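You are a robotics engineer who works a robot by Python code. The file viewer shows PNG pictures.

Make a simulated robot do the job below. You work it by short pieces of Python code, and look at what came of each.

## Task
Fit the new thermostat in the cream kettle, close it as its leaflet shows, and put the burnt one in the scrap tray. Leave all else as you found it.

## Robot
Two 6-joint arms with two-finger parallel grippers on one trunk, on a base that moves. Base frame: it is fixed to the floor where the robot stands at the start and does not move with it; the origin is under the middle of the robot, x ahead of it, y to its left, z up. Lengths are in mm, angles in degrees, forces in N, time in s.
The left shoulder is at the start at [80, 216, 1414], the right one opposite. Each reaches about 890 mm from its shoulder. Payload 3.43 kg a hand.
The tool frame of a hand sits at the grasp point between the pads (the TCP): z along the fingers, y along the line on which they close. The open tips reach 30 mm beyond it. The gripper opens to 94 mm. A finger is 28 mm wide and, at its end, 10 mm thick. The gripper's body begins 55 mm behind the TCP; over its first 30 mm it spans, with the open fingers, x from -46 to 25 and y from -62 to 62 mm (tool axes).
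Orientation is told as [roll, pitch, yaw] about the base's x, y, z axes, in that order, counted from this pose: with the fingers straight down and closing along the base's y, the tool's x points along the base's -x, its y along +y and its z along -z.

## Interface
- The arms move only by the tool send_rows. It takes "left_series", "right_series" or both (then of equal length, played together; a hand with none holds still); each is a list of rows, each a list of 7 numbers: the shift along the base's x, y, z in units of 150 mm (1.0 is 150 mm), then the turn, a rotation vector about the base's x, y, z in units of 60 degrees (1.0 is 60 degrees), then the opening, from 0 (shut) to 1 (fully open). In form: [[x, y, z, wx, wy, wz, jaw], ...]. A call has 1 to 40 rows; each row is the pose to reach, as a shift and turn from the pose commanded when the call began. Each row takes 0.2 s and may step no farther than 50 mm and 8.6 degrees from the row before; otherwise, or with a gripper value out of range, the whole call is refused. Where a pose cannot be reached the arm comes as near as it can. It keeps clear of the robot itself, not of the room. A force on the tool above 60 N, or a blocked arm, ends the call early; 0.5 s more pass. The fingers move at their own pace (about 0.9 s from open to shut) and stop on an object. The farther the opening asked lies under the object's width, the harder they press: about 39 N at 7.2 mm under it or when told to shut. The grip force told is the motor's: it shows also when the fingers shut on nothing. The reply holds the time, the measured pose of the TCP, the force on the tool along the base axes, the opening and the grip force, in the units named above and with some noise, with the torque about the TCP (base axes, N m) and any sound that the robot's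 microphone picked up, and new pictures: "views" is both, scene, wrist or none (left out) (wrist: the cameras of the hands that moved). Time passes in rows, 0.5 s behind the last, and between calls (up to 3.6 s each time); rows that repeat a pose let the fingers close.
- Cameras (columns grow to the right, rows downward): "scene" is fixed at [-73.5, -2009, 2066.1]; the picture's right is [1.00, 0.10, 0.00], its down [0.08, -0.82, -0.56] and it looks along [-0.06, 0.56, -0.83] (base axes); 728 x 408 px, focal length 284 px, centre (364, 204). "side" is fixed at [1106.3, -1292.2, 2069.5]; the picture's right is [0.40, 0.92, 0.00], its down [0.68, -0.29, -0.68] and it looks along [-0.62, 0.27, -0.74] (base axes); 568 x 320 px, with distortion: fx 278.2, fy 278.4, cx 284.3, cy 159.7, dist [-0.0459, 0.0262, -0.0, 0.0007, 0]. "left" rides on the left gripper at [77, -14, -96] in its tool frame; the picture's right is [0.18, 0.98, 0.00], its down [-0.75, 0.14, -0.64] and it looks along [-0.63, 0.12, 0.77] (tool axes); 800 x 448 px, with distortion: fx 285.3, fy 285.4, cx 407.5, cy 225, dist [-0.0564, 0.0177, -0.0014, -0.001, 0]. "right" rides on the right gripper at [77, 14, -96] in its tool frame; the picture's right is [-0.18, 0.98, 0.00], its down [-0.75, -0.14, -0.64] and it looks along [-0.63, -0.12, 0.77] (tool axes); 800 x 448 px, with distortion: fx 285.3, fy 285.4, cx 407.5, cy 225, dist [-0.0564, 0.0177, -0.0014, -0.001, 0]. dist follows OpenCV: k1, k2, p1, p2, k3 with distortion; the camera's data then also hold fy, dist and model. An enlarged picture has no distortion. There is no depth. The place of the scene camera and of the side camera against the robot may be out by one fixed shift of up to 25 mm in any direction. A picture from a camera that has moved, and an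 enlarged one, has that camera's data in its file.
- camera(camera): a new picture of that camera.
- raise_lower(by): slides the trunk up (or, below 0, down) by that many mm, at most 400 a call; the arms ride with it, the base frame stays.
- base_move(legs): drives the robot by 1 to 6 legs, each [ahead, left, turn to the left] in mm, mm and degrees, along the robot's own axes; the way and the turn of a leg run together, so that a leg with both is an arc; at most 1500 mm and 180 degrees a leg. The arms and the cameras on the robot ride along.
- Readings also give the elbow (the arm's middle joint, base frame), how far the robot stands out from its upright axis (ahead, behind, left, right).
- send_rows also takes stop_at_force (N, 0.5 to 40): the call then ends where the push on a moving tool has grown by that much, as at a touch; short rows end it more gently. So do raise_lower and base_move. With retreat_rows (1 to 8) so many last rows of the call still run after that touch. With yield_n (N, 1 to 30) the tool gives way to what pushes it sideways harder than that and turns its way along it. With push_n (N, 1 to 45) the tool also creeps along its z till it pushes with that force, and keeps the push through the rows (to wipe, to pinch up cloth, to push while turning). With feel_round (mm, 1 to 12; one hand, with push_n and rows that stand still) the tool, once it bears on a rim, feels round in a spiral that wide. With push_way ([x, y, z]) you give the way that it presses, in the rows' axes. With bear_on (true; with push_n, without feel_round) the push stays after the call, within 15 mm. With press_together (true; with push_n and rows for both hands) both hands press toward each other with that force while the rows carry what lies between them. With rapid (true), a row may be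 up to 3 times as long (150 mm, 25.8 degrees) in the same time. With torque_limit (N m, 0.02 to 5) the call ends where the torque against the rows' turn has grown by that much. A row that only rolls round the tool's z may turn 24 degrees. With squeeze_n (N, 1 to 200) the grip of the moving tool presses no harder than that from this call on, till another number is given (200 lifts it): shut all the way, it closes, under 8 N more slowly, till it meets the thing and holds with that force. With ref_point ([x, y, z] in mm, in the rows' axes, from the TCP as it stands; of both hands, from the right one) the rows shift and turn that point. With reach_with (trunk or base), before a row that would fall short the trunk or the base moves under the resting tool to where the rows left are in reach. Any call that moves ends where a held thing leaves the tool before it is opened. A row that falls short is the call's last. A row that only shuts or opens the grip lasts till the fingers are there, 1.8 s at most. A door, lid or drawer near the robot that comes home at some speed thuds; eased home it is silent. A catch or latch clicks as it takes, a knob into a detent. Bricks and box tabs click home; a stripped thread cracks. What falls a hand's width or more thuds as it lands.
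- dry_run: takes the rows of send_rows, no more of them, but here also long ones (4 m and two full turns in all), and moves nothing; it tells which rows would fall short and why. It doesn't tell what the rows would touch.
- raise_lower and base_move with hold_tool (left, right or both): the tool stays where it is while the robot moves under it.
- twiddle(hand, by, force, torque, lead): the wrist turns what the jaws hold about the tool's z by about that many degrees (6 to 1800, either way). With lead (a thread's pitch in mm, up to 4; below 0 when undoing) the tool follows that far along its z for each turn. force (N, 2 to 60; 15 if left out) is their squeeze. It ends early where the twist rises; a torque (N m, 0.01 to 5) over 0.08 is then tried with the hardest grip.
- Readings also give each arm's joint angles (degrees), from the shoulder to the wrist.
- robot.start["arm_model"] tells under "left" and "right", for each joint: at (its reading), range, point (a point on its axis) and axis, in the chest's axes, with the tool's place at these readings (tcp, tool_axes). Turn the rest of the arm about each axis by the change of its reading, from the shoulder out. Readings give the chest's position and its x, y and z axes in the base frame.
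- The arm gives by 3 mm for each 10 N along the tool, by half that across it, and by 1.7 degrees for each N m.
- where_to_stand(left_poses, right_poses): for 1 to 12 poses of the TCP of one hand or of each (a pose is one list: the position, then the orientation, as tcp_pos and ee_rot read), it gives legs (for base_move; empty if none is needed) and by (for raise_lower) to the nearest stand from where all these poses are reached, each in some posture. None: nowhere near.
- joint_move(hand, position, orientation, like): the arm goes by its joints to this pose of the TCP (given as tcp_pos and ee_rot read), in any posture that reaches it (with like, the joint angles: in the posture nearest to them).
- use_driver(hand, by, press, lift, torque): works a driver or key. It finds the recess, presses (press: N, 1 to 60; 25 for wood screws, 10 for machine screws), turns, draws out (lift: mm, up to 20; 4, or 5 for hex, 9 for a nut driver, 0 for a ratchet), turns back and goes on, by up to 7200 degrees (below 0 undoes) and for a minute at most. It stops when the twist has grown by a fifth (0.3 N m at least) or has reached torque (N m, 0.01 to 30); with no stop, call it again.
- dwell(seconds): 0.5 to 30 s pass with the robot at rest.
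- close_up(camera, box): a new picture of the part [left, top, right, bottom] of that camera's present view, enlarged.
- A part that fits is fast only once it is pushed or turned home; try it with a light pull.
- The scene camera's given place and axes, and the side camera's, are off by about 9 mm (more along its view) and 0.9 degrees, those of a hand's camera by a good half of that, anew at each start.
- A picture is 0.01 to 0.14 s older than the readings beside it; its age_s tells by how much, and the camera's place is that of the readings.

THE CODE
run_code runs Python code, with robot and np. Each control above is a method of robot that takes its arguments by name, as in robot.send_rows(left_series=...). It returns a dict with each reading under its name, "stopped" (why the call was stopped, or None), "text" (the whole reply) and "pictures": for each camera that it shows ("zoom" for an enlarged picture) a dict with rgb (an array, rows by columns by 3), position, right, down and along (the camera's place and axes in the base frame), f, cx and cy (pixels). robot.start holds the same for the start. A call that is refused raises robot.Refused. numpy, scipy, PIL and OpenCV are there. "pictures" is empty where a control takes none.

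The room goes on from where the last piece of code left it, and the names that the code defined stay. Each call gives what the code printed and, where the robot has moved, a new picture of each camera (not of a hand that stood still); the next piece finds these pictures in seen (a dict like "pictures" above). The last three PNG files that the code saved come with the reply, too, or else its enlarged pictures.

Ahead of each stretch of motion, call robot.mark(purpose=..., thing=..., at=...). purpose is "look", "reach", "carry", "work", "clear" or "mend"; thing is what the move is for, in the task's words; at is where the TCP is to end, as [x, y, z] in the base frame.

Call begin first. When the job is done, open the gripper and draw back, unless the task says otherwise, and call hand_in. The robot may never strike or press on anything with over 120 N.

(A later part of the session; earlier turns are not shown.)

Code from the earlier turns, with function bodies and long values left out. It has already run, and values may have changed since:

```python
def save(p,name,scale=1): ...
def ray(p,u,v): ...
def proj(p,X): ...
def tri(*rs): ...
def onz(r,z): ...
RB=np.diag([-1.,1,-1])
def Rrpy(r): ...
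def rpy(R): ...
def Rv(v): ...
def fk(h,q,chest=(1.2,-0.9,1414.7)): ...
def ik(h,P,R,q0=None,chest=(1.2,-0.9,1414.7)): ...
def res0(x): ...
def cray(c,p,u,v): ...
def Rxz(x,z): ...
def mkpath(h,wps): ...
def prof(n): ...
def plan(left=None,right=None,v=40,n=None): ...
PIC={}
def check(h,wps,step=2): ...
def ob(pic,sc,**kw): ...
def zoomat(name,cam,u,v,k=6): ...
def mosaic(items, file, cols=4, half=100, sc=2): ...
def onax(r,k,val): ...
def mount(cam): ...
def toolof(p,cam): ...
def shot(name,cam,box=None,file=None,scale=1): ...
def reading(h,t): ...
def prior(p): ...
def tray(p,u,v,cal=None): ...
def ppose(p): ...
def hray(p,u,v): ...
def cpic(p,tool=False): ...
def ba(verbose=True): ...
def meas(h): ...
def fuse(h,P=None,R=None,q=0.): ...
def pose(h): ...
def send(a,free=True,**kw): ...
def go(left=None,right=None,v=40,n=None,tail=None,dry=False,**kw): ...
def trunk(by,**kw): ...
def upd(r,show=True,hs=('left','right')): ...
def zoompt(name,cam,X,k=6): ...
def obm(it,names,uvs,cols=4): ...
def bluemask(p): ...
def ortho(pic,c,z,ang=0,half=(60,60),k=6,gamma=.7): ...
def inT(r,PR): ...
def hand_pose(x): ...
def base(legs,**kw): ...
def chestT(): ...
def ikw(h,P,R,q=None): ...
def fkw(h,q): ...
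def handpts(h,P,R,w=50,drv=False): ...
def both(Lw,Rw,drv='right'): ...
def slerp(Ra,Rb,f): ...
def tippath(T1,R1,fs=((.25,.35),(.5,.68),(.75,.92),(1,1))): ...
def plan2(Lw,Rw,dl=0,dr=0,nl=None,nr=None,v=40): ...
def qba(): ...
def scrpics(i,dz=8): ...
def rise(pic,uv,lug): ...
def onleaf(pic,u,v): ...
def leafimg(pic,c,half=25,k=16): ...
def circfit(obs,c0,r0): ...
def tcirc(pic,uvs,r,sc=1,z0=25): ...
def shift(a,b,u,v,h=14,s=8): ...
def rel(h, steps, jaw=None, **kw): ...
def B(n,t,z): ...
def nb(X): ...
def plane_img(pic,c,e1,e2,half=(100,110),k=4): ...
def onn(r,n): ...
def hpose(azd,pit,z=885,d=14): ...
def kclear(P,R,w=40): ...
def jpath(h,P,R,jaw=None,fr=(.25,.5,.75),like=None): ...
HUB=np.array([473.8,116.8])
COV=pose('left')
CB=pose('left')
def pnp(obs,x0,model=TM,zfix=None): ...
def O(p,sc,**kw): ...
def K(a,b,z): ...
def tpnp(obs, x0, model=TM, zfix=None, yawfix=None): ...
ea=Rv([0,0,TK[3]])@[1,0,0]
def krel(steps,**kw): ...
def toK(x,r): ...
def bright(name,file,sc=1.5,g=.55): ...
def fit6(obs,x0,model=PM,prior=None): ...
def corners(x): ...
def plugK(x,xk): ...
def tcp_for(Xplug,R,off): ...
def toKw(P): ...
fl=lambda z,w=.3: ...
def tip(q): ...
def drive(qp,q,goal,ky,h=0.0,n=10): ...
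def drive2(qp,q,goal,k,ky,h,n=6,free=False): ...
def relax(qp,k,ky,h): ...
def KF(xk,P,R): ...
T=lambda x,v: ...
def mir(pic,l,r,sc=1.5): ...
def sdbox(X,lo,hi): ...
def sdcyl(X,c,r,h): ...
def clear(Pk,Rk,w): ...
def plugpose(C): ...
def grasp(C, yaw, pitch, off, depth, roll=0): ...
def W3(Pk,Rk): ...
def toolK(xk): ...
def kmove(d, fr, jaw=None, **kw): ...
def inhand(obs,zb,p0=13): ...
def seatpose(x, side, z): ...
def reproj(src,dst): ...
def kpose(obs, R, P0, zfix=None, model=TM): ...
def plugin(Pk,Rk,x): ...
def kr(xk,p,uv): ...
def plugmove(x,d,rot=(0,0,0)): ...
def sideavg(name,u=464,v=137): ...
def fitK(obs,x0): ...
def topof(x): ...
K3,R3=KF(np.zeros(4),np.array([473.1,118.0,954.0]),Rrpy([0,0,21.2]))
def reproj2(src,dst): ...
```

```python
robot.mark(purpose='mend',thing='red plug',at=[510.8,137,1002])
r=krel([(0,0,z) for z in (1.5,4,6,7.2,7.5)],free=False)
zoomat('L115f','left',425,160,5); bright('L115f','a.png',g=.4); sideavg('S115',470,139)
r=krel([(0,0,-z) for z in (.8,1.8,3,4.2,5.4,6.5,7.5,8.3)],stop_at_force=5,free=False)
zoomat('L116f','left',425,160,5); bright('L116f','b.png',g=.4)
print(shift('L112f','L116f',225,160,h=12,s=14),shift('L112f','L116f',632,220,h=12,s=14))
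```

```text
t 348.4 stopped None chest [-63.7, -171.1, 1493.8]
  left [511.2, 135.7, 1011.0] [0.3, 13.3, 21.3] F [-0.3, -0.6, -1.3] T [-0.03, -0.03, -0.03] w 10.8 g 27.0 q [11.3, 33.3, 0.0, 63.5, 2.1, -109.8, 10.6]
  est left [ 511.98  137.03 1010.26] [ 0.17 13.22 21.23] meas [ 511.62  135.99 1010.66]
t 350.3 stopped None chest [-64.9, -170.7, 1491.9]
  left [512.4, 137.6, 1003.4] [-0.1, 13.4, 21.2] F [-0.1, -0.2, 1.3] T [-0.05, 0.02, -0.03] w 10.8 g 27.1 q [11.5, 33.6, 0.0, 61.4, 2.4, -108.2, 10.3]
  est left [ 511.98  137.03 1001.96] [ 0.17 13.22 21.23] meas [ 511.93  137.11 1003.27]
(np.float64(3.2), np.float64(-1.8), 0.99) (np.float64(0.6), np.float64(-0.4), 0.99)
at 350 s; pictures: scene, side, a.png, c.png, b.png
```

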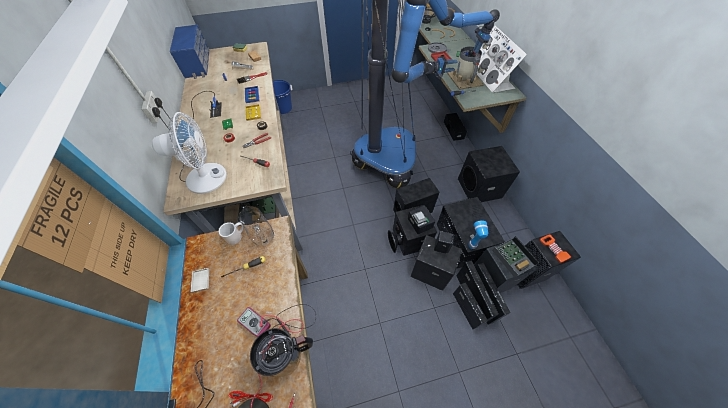

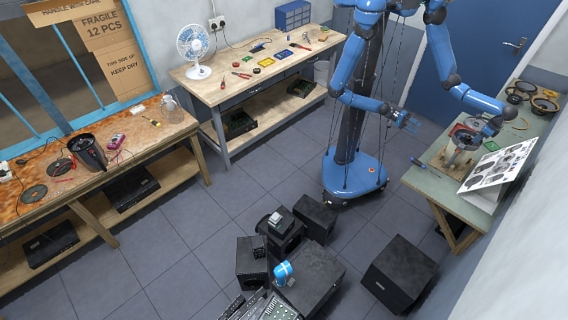

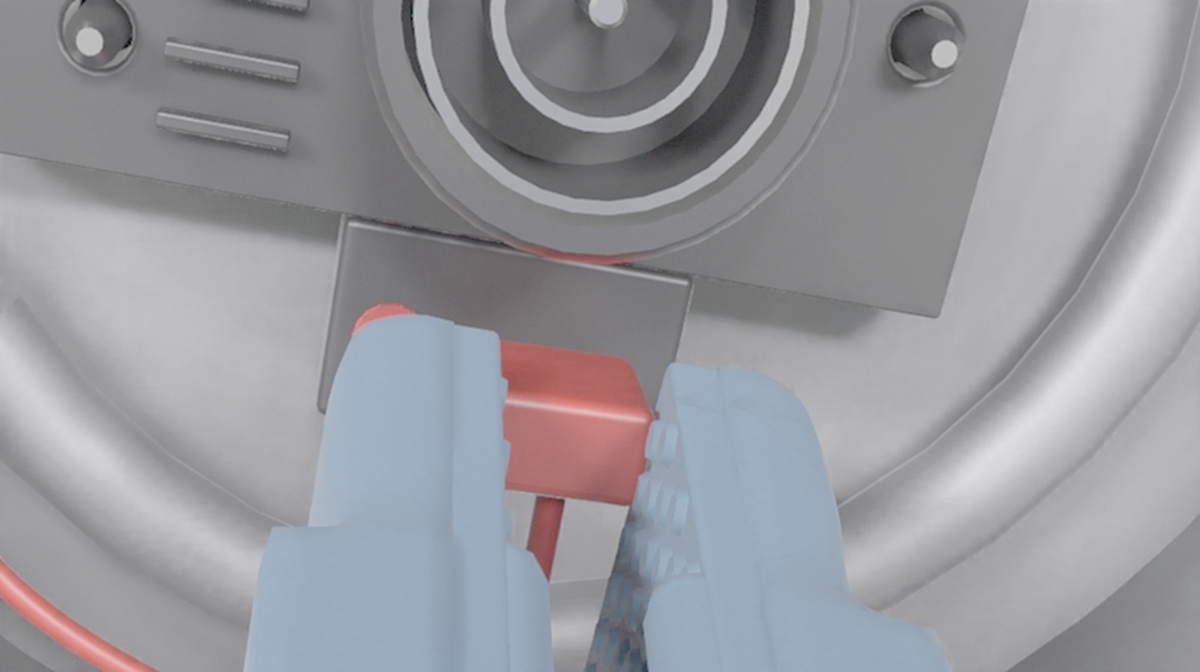

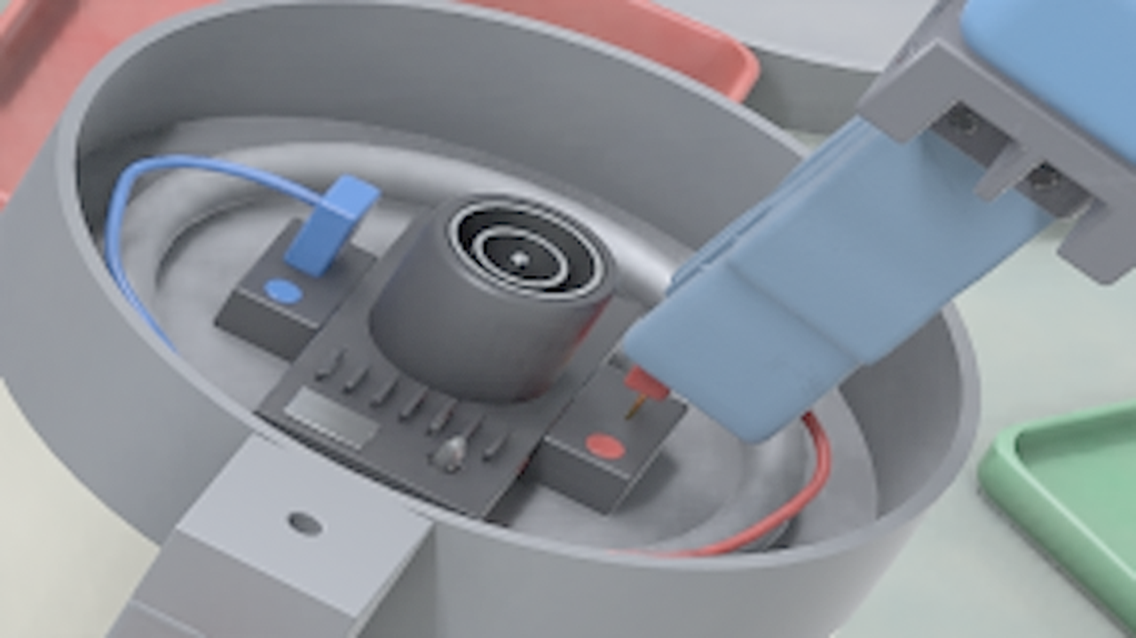

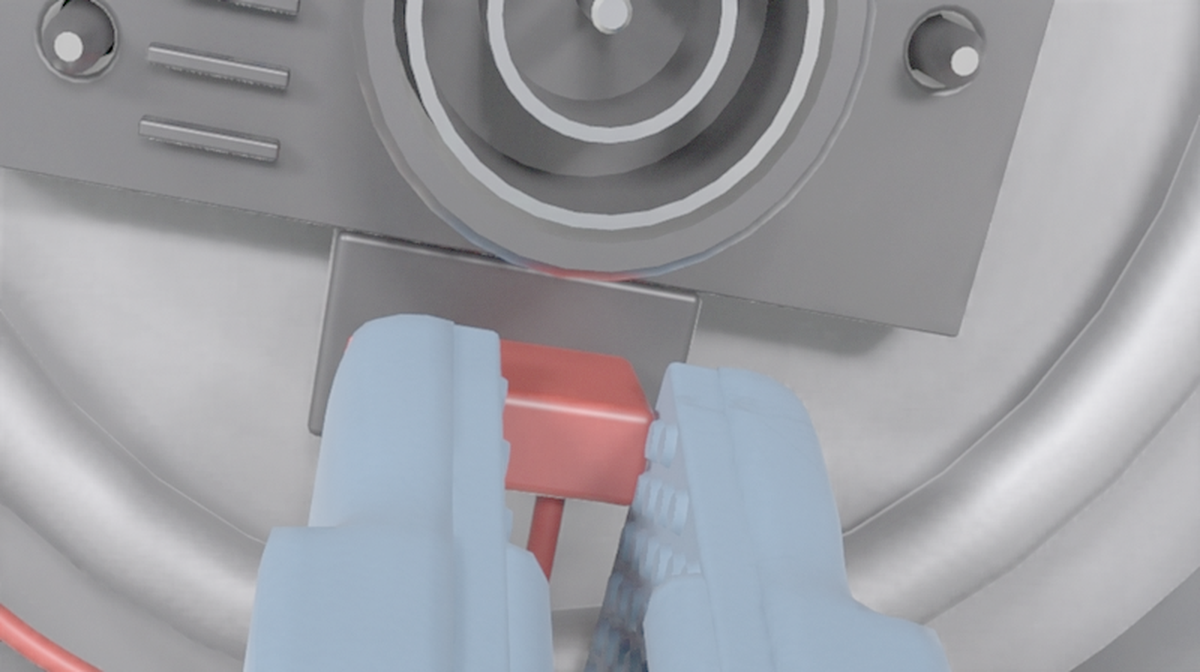

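```python
robot.mark(purpose='work',thing='red plug',at=[510.8,137,1002])
r=krel([(0,0,-1),(0,0,-2),(0,0,-3),(0,0,-3.8),(0,0,-3.8),(0,0,-3.8)],free=False)
zoomat('L117f','left',425,160,5)
print(shift('L112f','L117f',225,160,h=12,s=14),shift('L112f','L117f',632,220,h=12,s=14))
if 'snap' in r['text']:
    r=krel([(0,0,1.3),(0,0,2.5),(0,0,3.3),(0,0,3.9),(0,0,3.9),(0,0,3.9)],free=False)
    zoomat('L118f','left',425,160,5); bright('L118f','b.png',g=.4)
    print(shift('L112f','L118f',225,160,h=12,s=14),shift('L112f','L118f',632,220,h=12,s=14))
```

```text
t 351.6 stopped None chest [-65.7, -171.3, 1492.1]
  left [511.5, 137.6, 1002.7] [0.0, 13.4, 21.3] F [0.4, 0.6, 6.5] T [-0.02, 0.08, 0.01] w 10.8 g 27.3 q [11.5, 33.7, 0.0, 61.1, 2.3, -107.9, 10.3]
  * left_mean force: [-0.67, 0.45, 6.65]
  * right_mean force: [0.01, -0.05, 0.36]
  * heard: snap
  est left [511.98 137.03 998.16] [ 0.17 13.22 21.23] meas [ 512.01  137.   1002.25]
(np.float64(1.4), np.float64(-0.8), 0.99) (np.float64(1.2), np.float64(1.6), 0.99)
t 352.9 stopped None chest [-64.7, -169.4, 1491.6]
  left [511.5, 137.4, 1002.7] [0.0, 13.3, 21.2] F [-0.3, 1.1, -1.7] T [0.05, -0.05, -0.03] w 10.8 g 27.1 q [11.4, 33.5, 0.0, 61.6, 2.3, -108.1, 10.4]
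  * left_mean force: [0.22, 1.27, -1.43]
  * right_mean force: [0.06, -0.09, -0.06]
  est left [ 511.98  137.03 1002.06] [ 0.17 13.22 21.23] meas [ 512.06  136.8  1002.25]
(np.float64(1.6), np.float64(-1.0), 0.98) (np.float64(1.6), np.float64(1.6), 0.99)
at 353 s; pictures: scene, side, b.png
```

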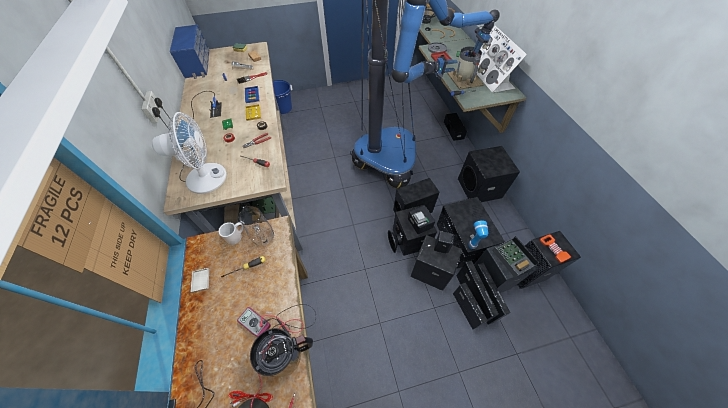

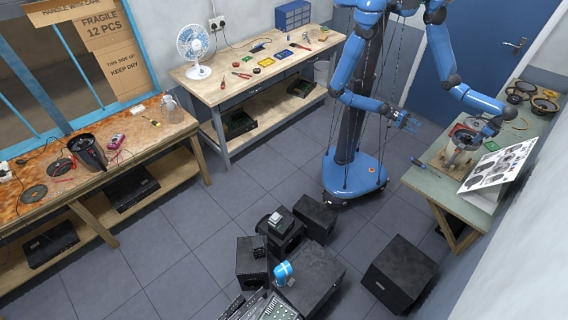

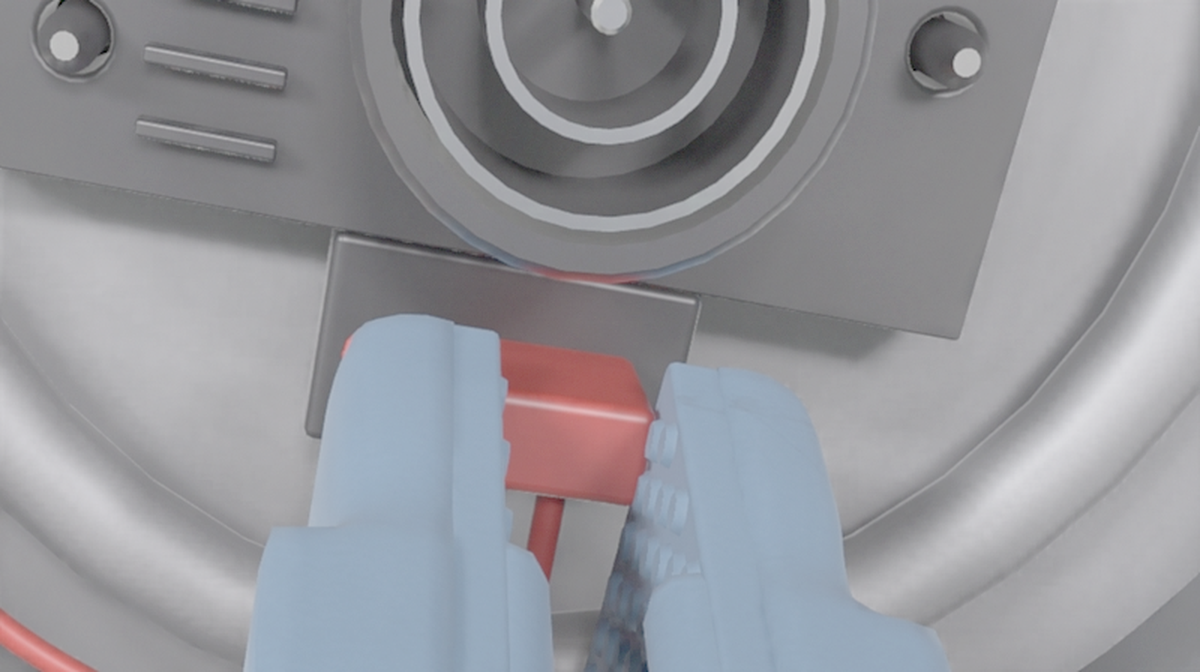

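```python
P,R=pose('left')
robot.mark(purpose='clear',thing='red plug',at=K3(30,25,85).tolist())
r=krel([(0,.2,-.4,0),(0,.2,-.4,.2)],free=False); fuse('left',*pose('left'),1)
P,R=pose('left')
wp=[(P+[0,0,10]+ea,R,.21),(P+[0,0,21]+ea,slerp(R,R3(),.2),.3),(K3(28,22,86),R3(),.6)]
t=robot.dry_run(**plan(left=wp))['text']; print(t)
if t.startswith('every') and 'heard' not in r['text']:
    r=go(left=wp,n=9)
    zoomat('L119z','left',390,130,2.5); bright('L119z','a.png',g=.45)
    sideavg('S119',470,139)
print(CB,COV)
```

```text
t 353.8 stopped None chest [-65.0, -170.5, 1492.7]
  left [511.3, 136.3, 1003.5] [0.0, 13.3, 21.2] F [-0.1, 0.1, -0.2] T [0.04, 0.02, -0.01] w 18.9 g 0.0 q [11.5, 33.3, 0.0, 61.9, 2.3, -108.3, 10.3]
  est left [ 511.91  137.21 1001.66] [ 0.17 13.22 21.23] meas [ 511.32  136.14 1002.97]
every row is in reach
t 356.3 stopped None chest [-64.6, -170.3, 1492.6]
  left [490.4, 149.1, 1039.0] [0.0, 0.0, 21.2] F [0.7, 0.1, -0.2] T [0.01, 0.0, -0.04] w 57.1 g 0.1 q [12.5, 22.9, 0.0, 86.6, -0.1, -109.6, 8.8]
  est left [ 491.    148.93 1039.27] [ 0.01  0.06 21.17] meas [ 490.77  149.2  1038.61]
(array([284.68, 531.13, 820.28]), array([[-0.29, -0.96, -0.01],
       [-0.96,  0.29,  0.  ],
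       [-0.  ,  0.01, -1.  ]])) (array([ 473.03,  116.27, 1015.5 ]), array([[-0.93, -0.35, -0.  ],
       [-0.35,  0.93,  0.  ],
       [ 0.  ,  0.  , -1.  ]]))
at 356 s; pictures: scene, left, side, a.png, c.png
```

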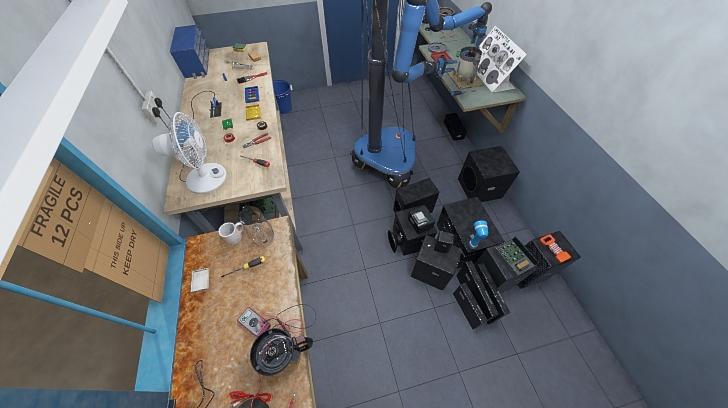

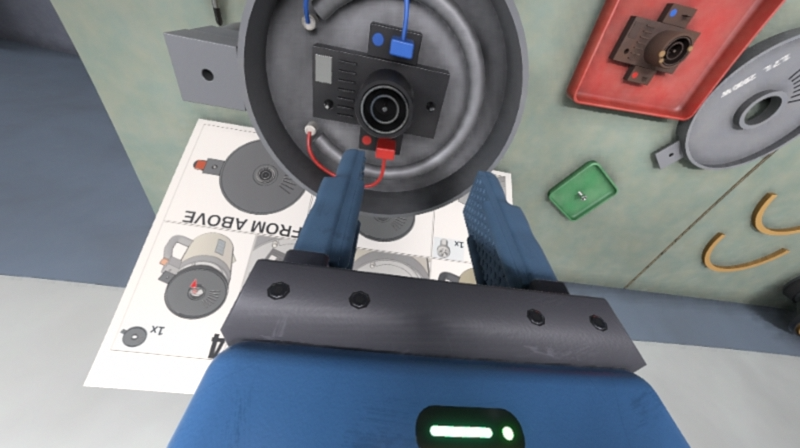

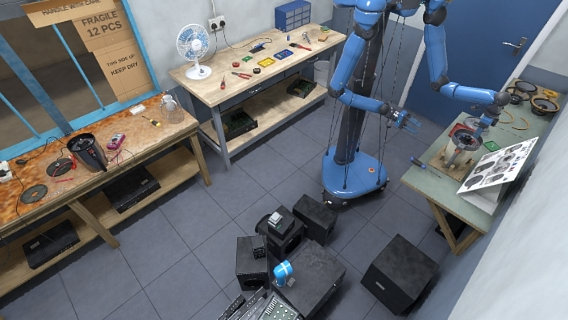

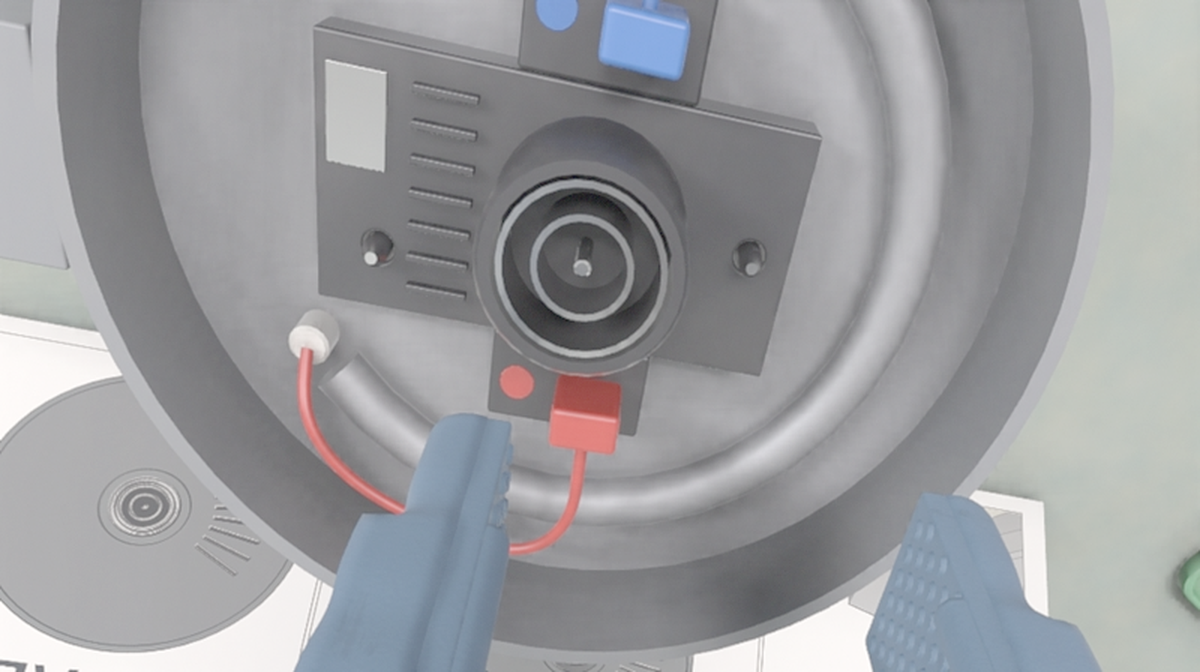

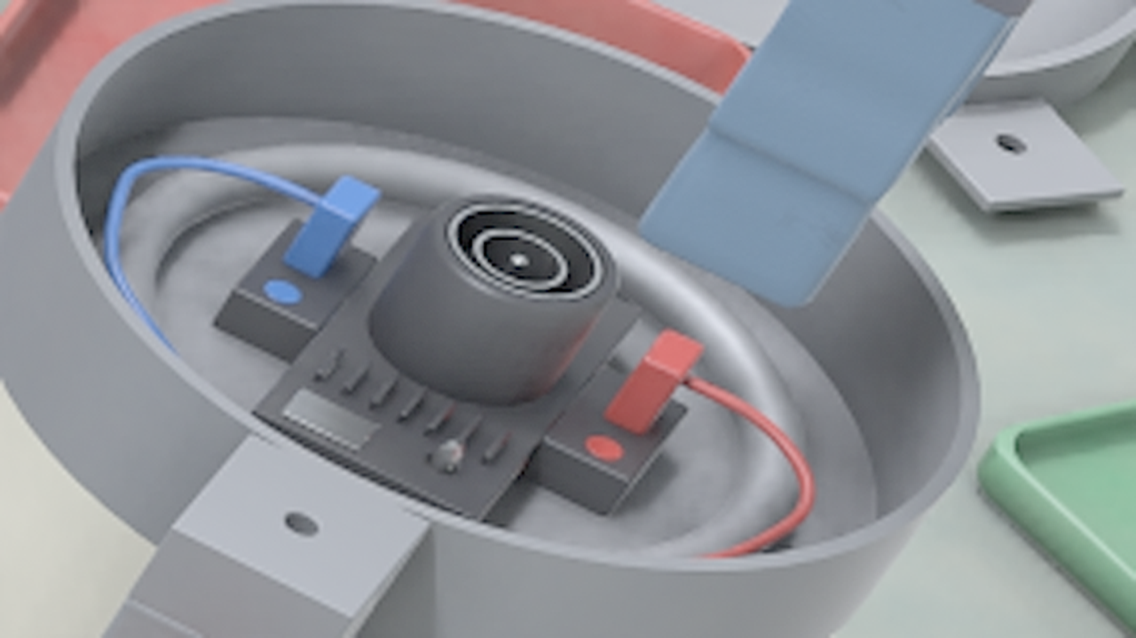

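```python
obs=O('L119z',1.5,pin=(582,267),tc1=(822,137),tc6=(759,376),tc4=(313,27),tc5=(318,293),s1=(754,268),s2=(370,258))
Pk,Rk,res=kpose(obs,pose('left')[1],[28,22,86]); P,R=pose('left'); KO=(P-R@Rk.T@Pk,rpy(R@Rk.T@RB)); print(Pk,res,'kettle origin',KO)
RC=Rrpy([0,0,73]); PC=np.array([284.2,531.2,820.3])
wp=[((478,215,1043),Rrpy([0,0,27]),.6),((440,335,1034),Rrpy([0,0,42]),.6),((360,462,990),Rrpy([0,0,62]),.6),(PC+[0,0,118],RC,.62)]
t=robot.dry_run(**plan(left=wp))['text']; print(t)
if t.startswith('every'):
    robot.mark(purpose='reach',thing='kettle cover',at=PC.tolist())
    r=go(left=wp); r=trunk(-88)
    shot('L120c','left',[200,30,640,290]); bright('L120c','a.png')
print(HUB,[(k,p['t']) for k,p in PIC.items() if p.get('cam')=='left' and 203<p['t']<220])
```

```text
[28.11 23.36 85.14] [0.19 0.21 0.28 0.22 0.27 0.32 0.39] kettle origin (array([472.99, 117.14, 954.13]), array([ 0.  ,  0.  , 20.74]))
every row is in reach
t 359.6 stopped None chest [-64.7, -170.2, 1492.6]
  left [283.1, 532.9, 936.7] [0.1, 0.3, 73.1] F [0.2, 0.0, 0.2] T [-0.02, 0.03, 0.04] w 57.1 g 0.1 q [61.3, 37.4, 0.0, 43.7, 0.0, -81.4, 11.9]
  est left [283.65 532.31 936.92] [ 0.11  0.3  73.07] meas [283.62 532.38 936.84]
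t 361.2 stopped None chest [-64.6, -169.8, 1404.2]
  left [284.4, 532.5, 849.2] [0.1, 0.3, 73.1] F [0.1, -0.1, -0.4] T [0.02, 0.0, 0.0] w 57.1 g 0.1 q [61.2, 37.3, 0.0, 44.0, -0.1, -81.6, 12.0]
  right [306.3, -141.0, 930.3] [-86.1, -0.5, 110.4] F [0.3, -0.1, 0.5] T [-0.03, 0.01, 0.01] w 44.1 g 0.2 q [-60.3, -21.7, 0.0, 98.1, -100.0, -40.5, 17.0]
[473.8 116.8] [('L31c', 204.0), ('L32c', 206.8), ('L33c', 208.6), ('L34', 214.1), ('L35c', 217.3)]
at 361 s; pictures: scene, right, left, side, a.png
```

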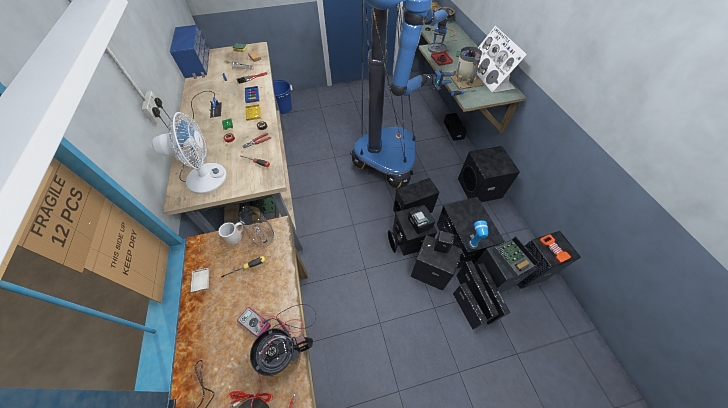

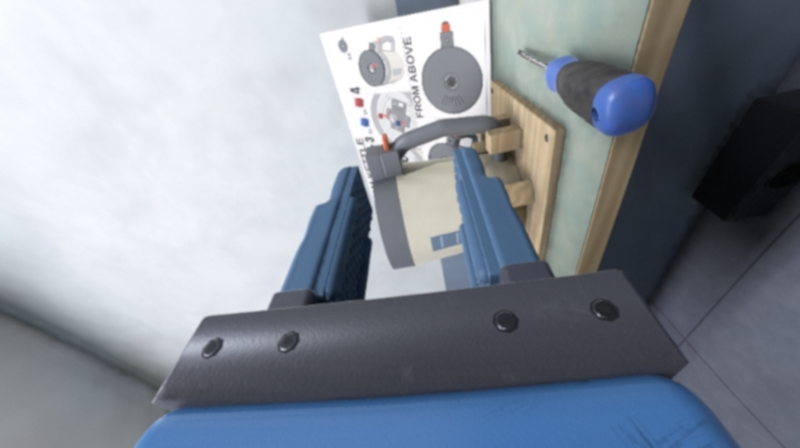

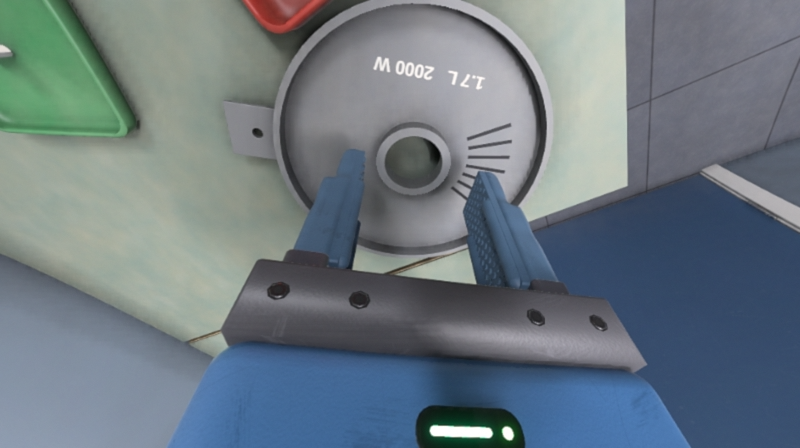

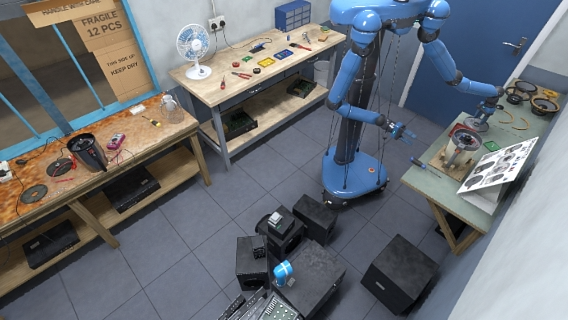

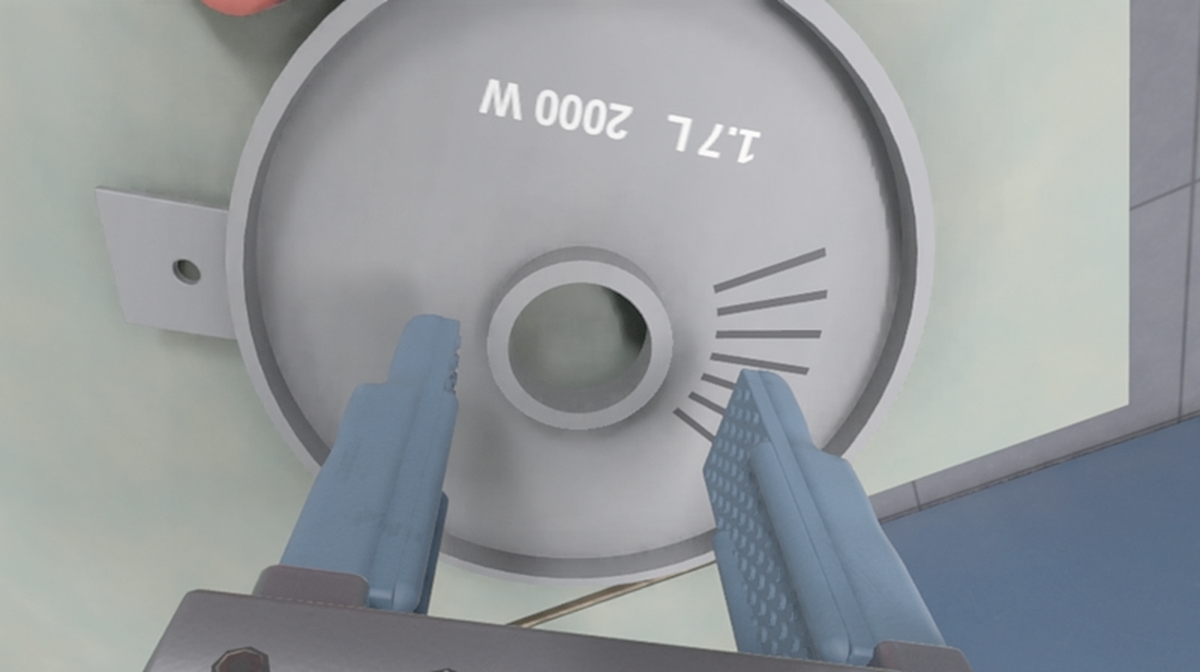

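```python
print(tcirc('L120c',[(487,342),(580,259),(674,338),(580,430),(515,283),(645,284),(513,402),(648,402)],22,1.5,50))
r=go(left=[(PC+[0,0,13],RC,.6),(PC+[0,0,.2],RC,.58)],n=7,stop_at_force=4)
shot('L121c','left',[200,30,640,290]); bright('L121c','a.png'); bright('L35c','b.png'); bright('L32c','c.png')
```

```text
(array([ 1.85, -2.12, 48.51]), np.float64(0.4089620237250422))
t 363.0 stopped None chest [-64.4, -169.8, 1404.1]
  left [283.3, 531.0, 819.9] [-0.1, -0.2, 73.1] F [0.1, 0.9, -0.5] T [0.03, 0.02, 0.02] w 54.5 g 0.1 q [61.3, 39.3, 0.0, 34.9, 0.0, -73.9, 11.9]
  est left [283.77 530.98 820.05] [-0.06 -0.13 73.04] meas [283.38 530.78 819.64]
at 363 s; pictures: scene, left, side, a.png, b.png, c.png
```

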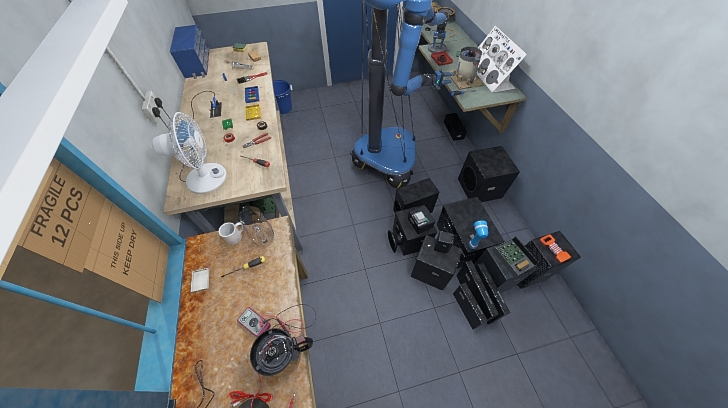

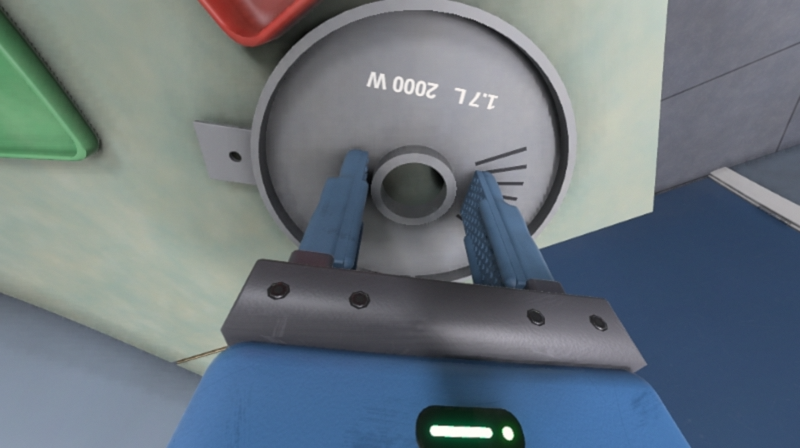

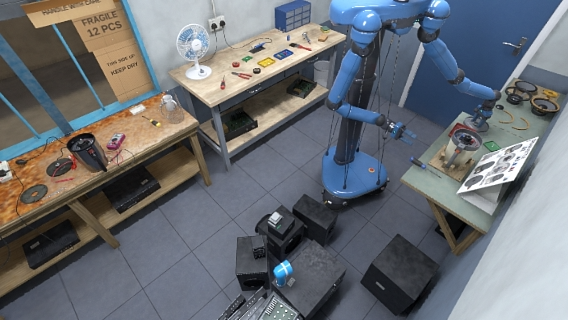

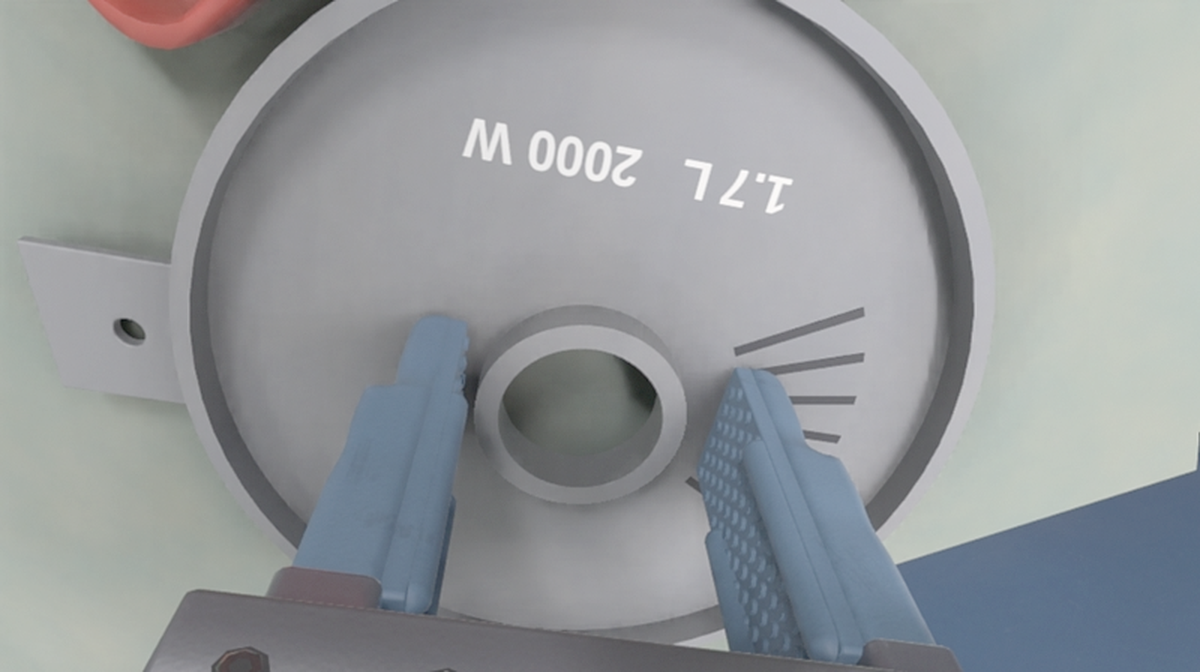

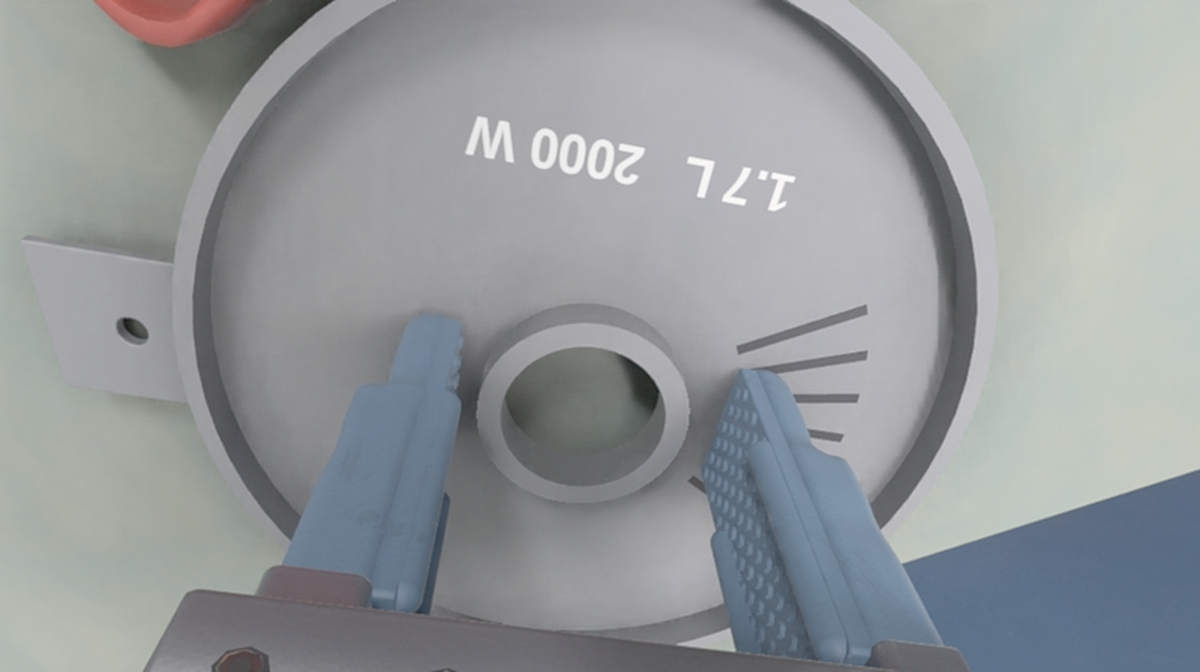

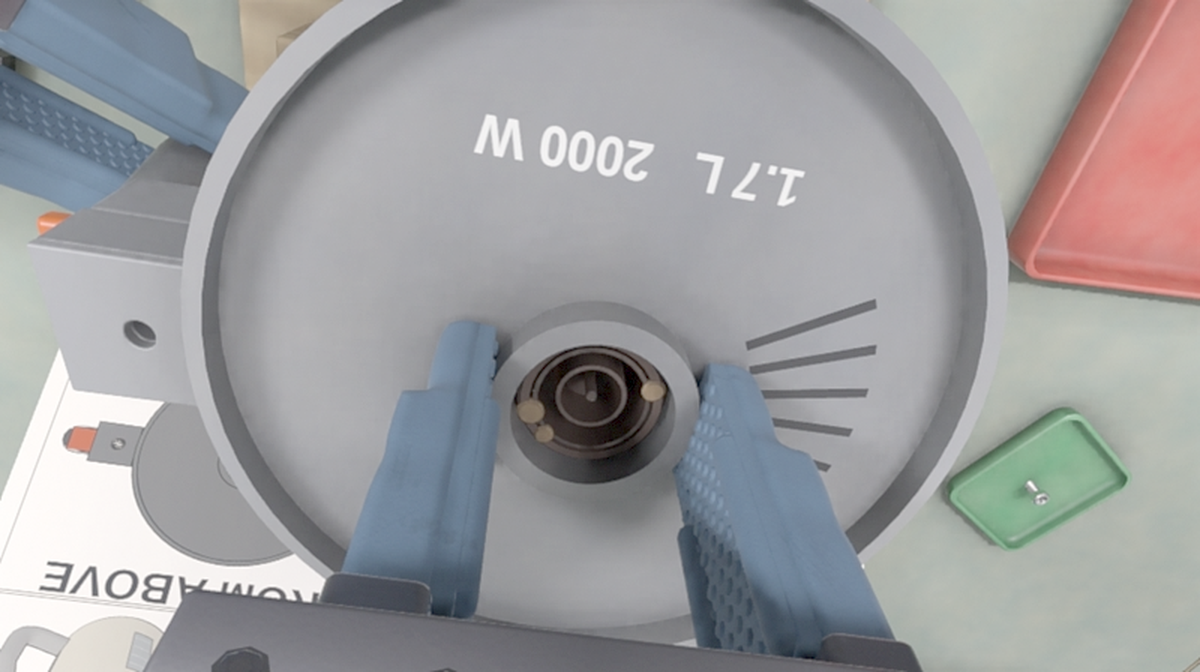

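```python
r=rel('left',[(.6,0,0,0)],squeeze_n=200)
shot('L122c','left',[200,30,640,290]); bright('L122c','b.png')
assert 41<r['left_width']<45
robot.mark(purpose='carry',thing='kettle cover',at=[473.3,117.2,1015.5])
r=trunk(88)
RCV=Rrpy([0,0,20.6]); P,R=pose('left')
wp=[((300,517,945),Rrpy([0,0,71]),0),((362,460,995),Rrpy([0,0,62]),0),((440,335,1042),Rrpy([0,0,42]),0),((470,200,1050),Rrpy([0,0,25]),0),((473,128,1047),RCV,0),((473.3,117.2,1035),RCV,0)]
t=robot.dry_run(**plan(left=wp))['text']; print(t)
if t.startswith('every') and not r['stopped']:
    r=go(left=wp,v=34)
    shot('L123c','left',[200,30,640,290]); bright('L123c','a.png'); bright('L33c','c.png')
```

```text
t 364.2 stopped None chest [-64.3, -169.6, 1404.1]
  left [284.1, 532.2, 820.7] [0.0, -0.1, 73.1] F [0.7, 0.5, 0.6] T [-0.01, 0.0, 0.02] w 43.1 g 39.2 q [61.2, 39.6, 0.0, 34.4, 0.0, -73.8, 12.0]
  est left [284.24 531.13 819.96] [-0.06 -0.11 73.05] meas [284.02 531.39 819.83]
t 365.9 stopped None chest [-64.7, -169.8, 1492.6]
  left [283.3, 532.0, 907.5] [0.0, -0.1, 73.1] F [-0.4, -0.1, 0.0] T [-0.01, -0.01, 0.02] w 43.1 g 39.1 q [61.2, 39.5, 0.0, 34.5, 0.0, -73.8, 12.0]
  right [308.2, -139.2, 1016.7] [-86.1, -0.5, 110.4] F [-1.1, 0.3, -0.2] T [-0.01, -0.01, 0.0] w 44.1 g 0.0 q [-60.2, -21.6, 0.0, 98.0, -100.1, -40.4, 17.1]
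every row is in reach
t 369.9 stopped None chest [-64.7, -169.9, 1492.7]
  left [473.1, 116.9, 1034.5] [-0.3, -0.3, 20.5] F [-0.5, 0.0, -1.1] T [0.03, 0.0, 0.05] w 43.1 g 39.4 q [9.0, 19.0, 0.0, 91.8, 0.3, -110.4, 11.7]
  est left [ 473.59  116.84 1034.13] [-0.29 -0.23 20.45] meas [ 473.6   116.82 1034.09]
at 370 s; pictures: scene, right, left, side, b.png, a.png, c.png
```

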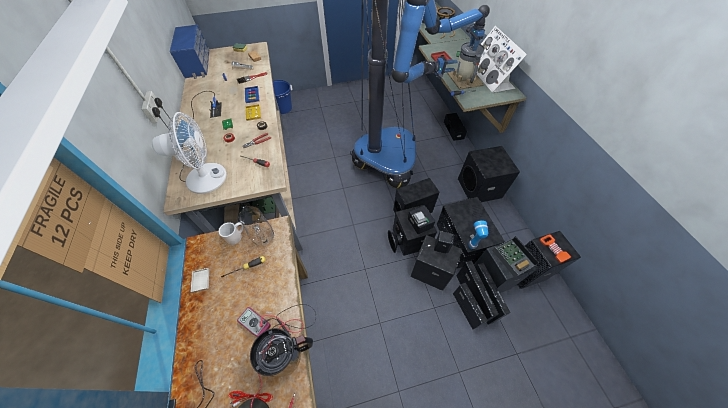

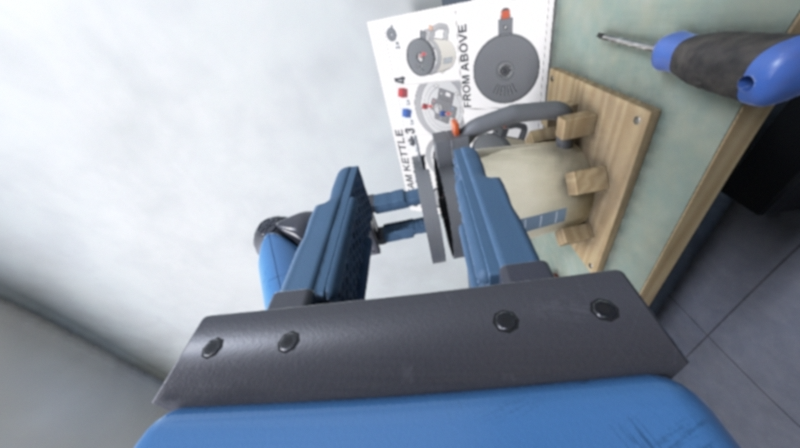

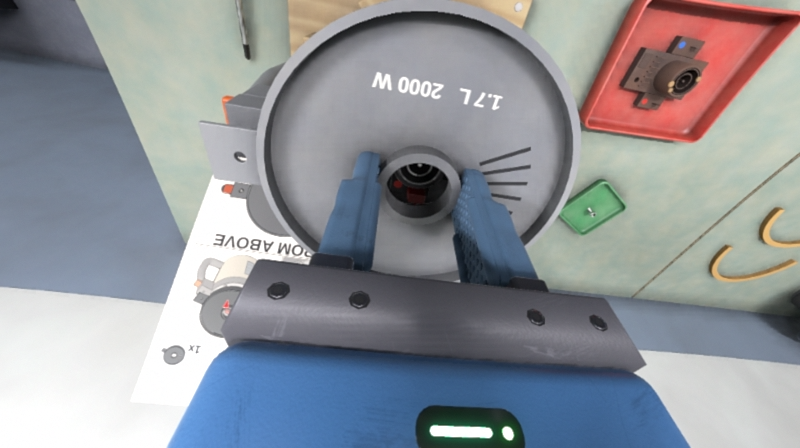

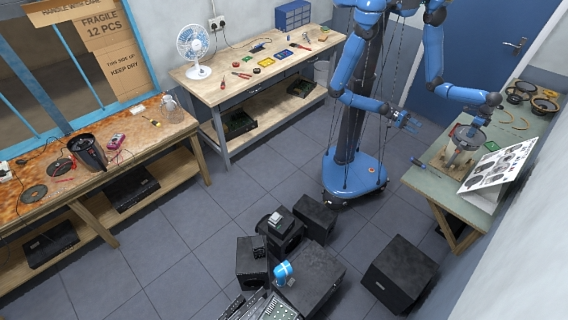

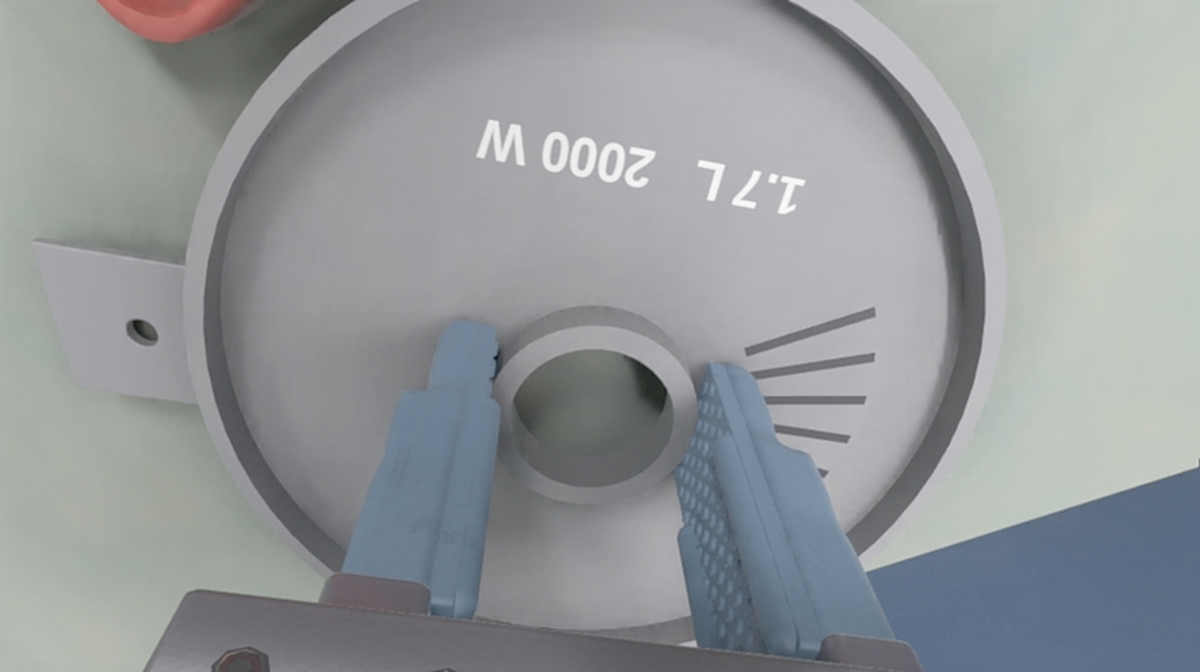

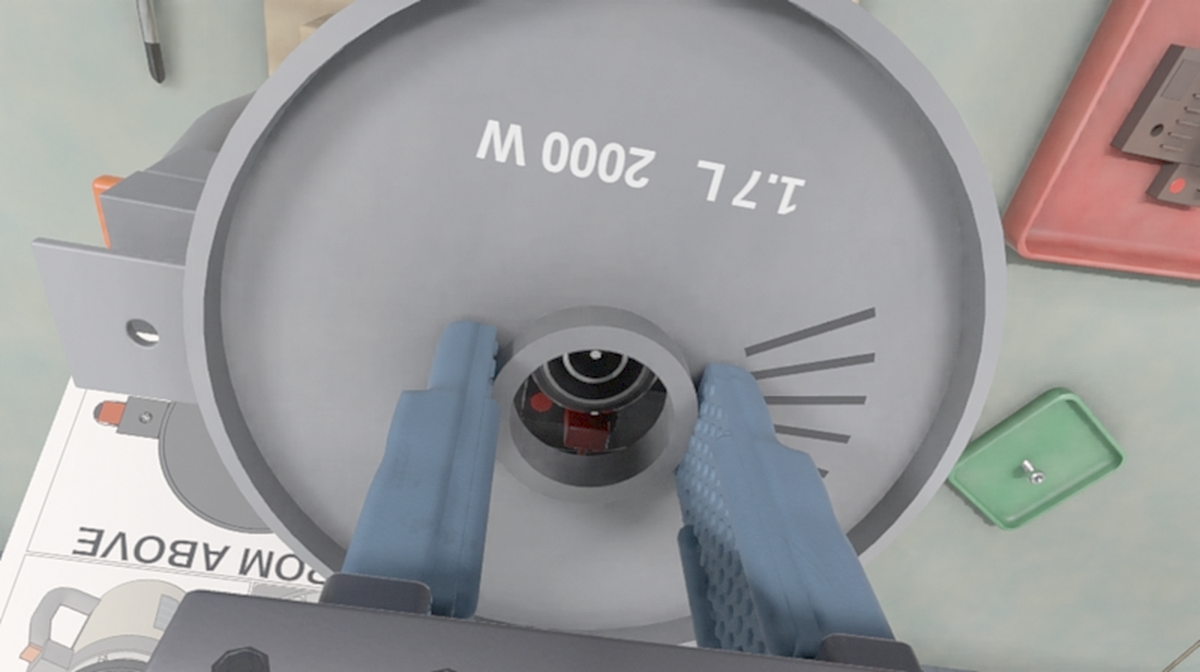

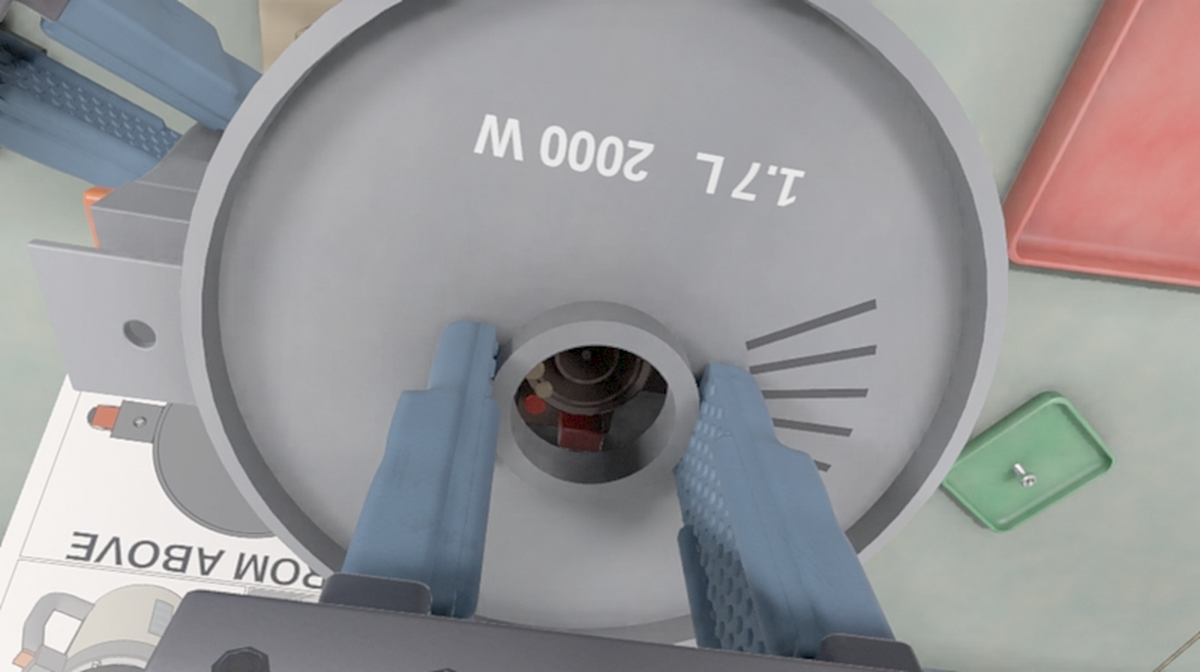

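```python
zoomat('L123h','left',418,183,6); bright('L123h','a.png',g=.45)
zoomat('L123l','left',240,140,4); bright('L123l','b.png')
sideavg('S123',470,137)
```

```text
at 370 s; pictures: a.png, b.png, c.png
```

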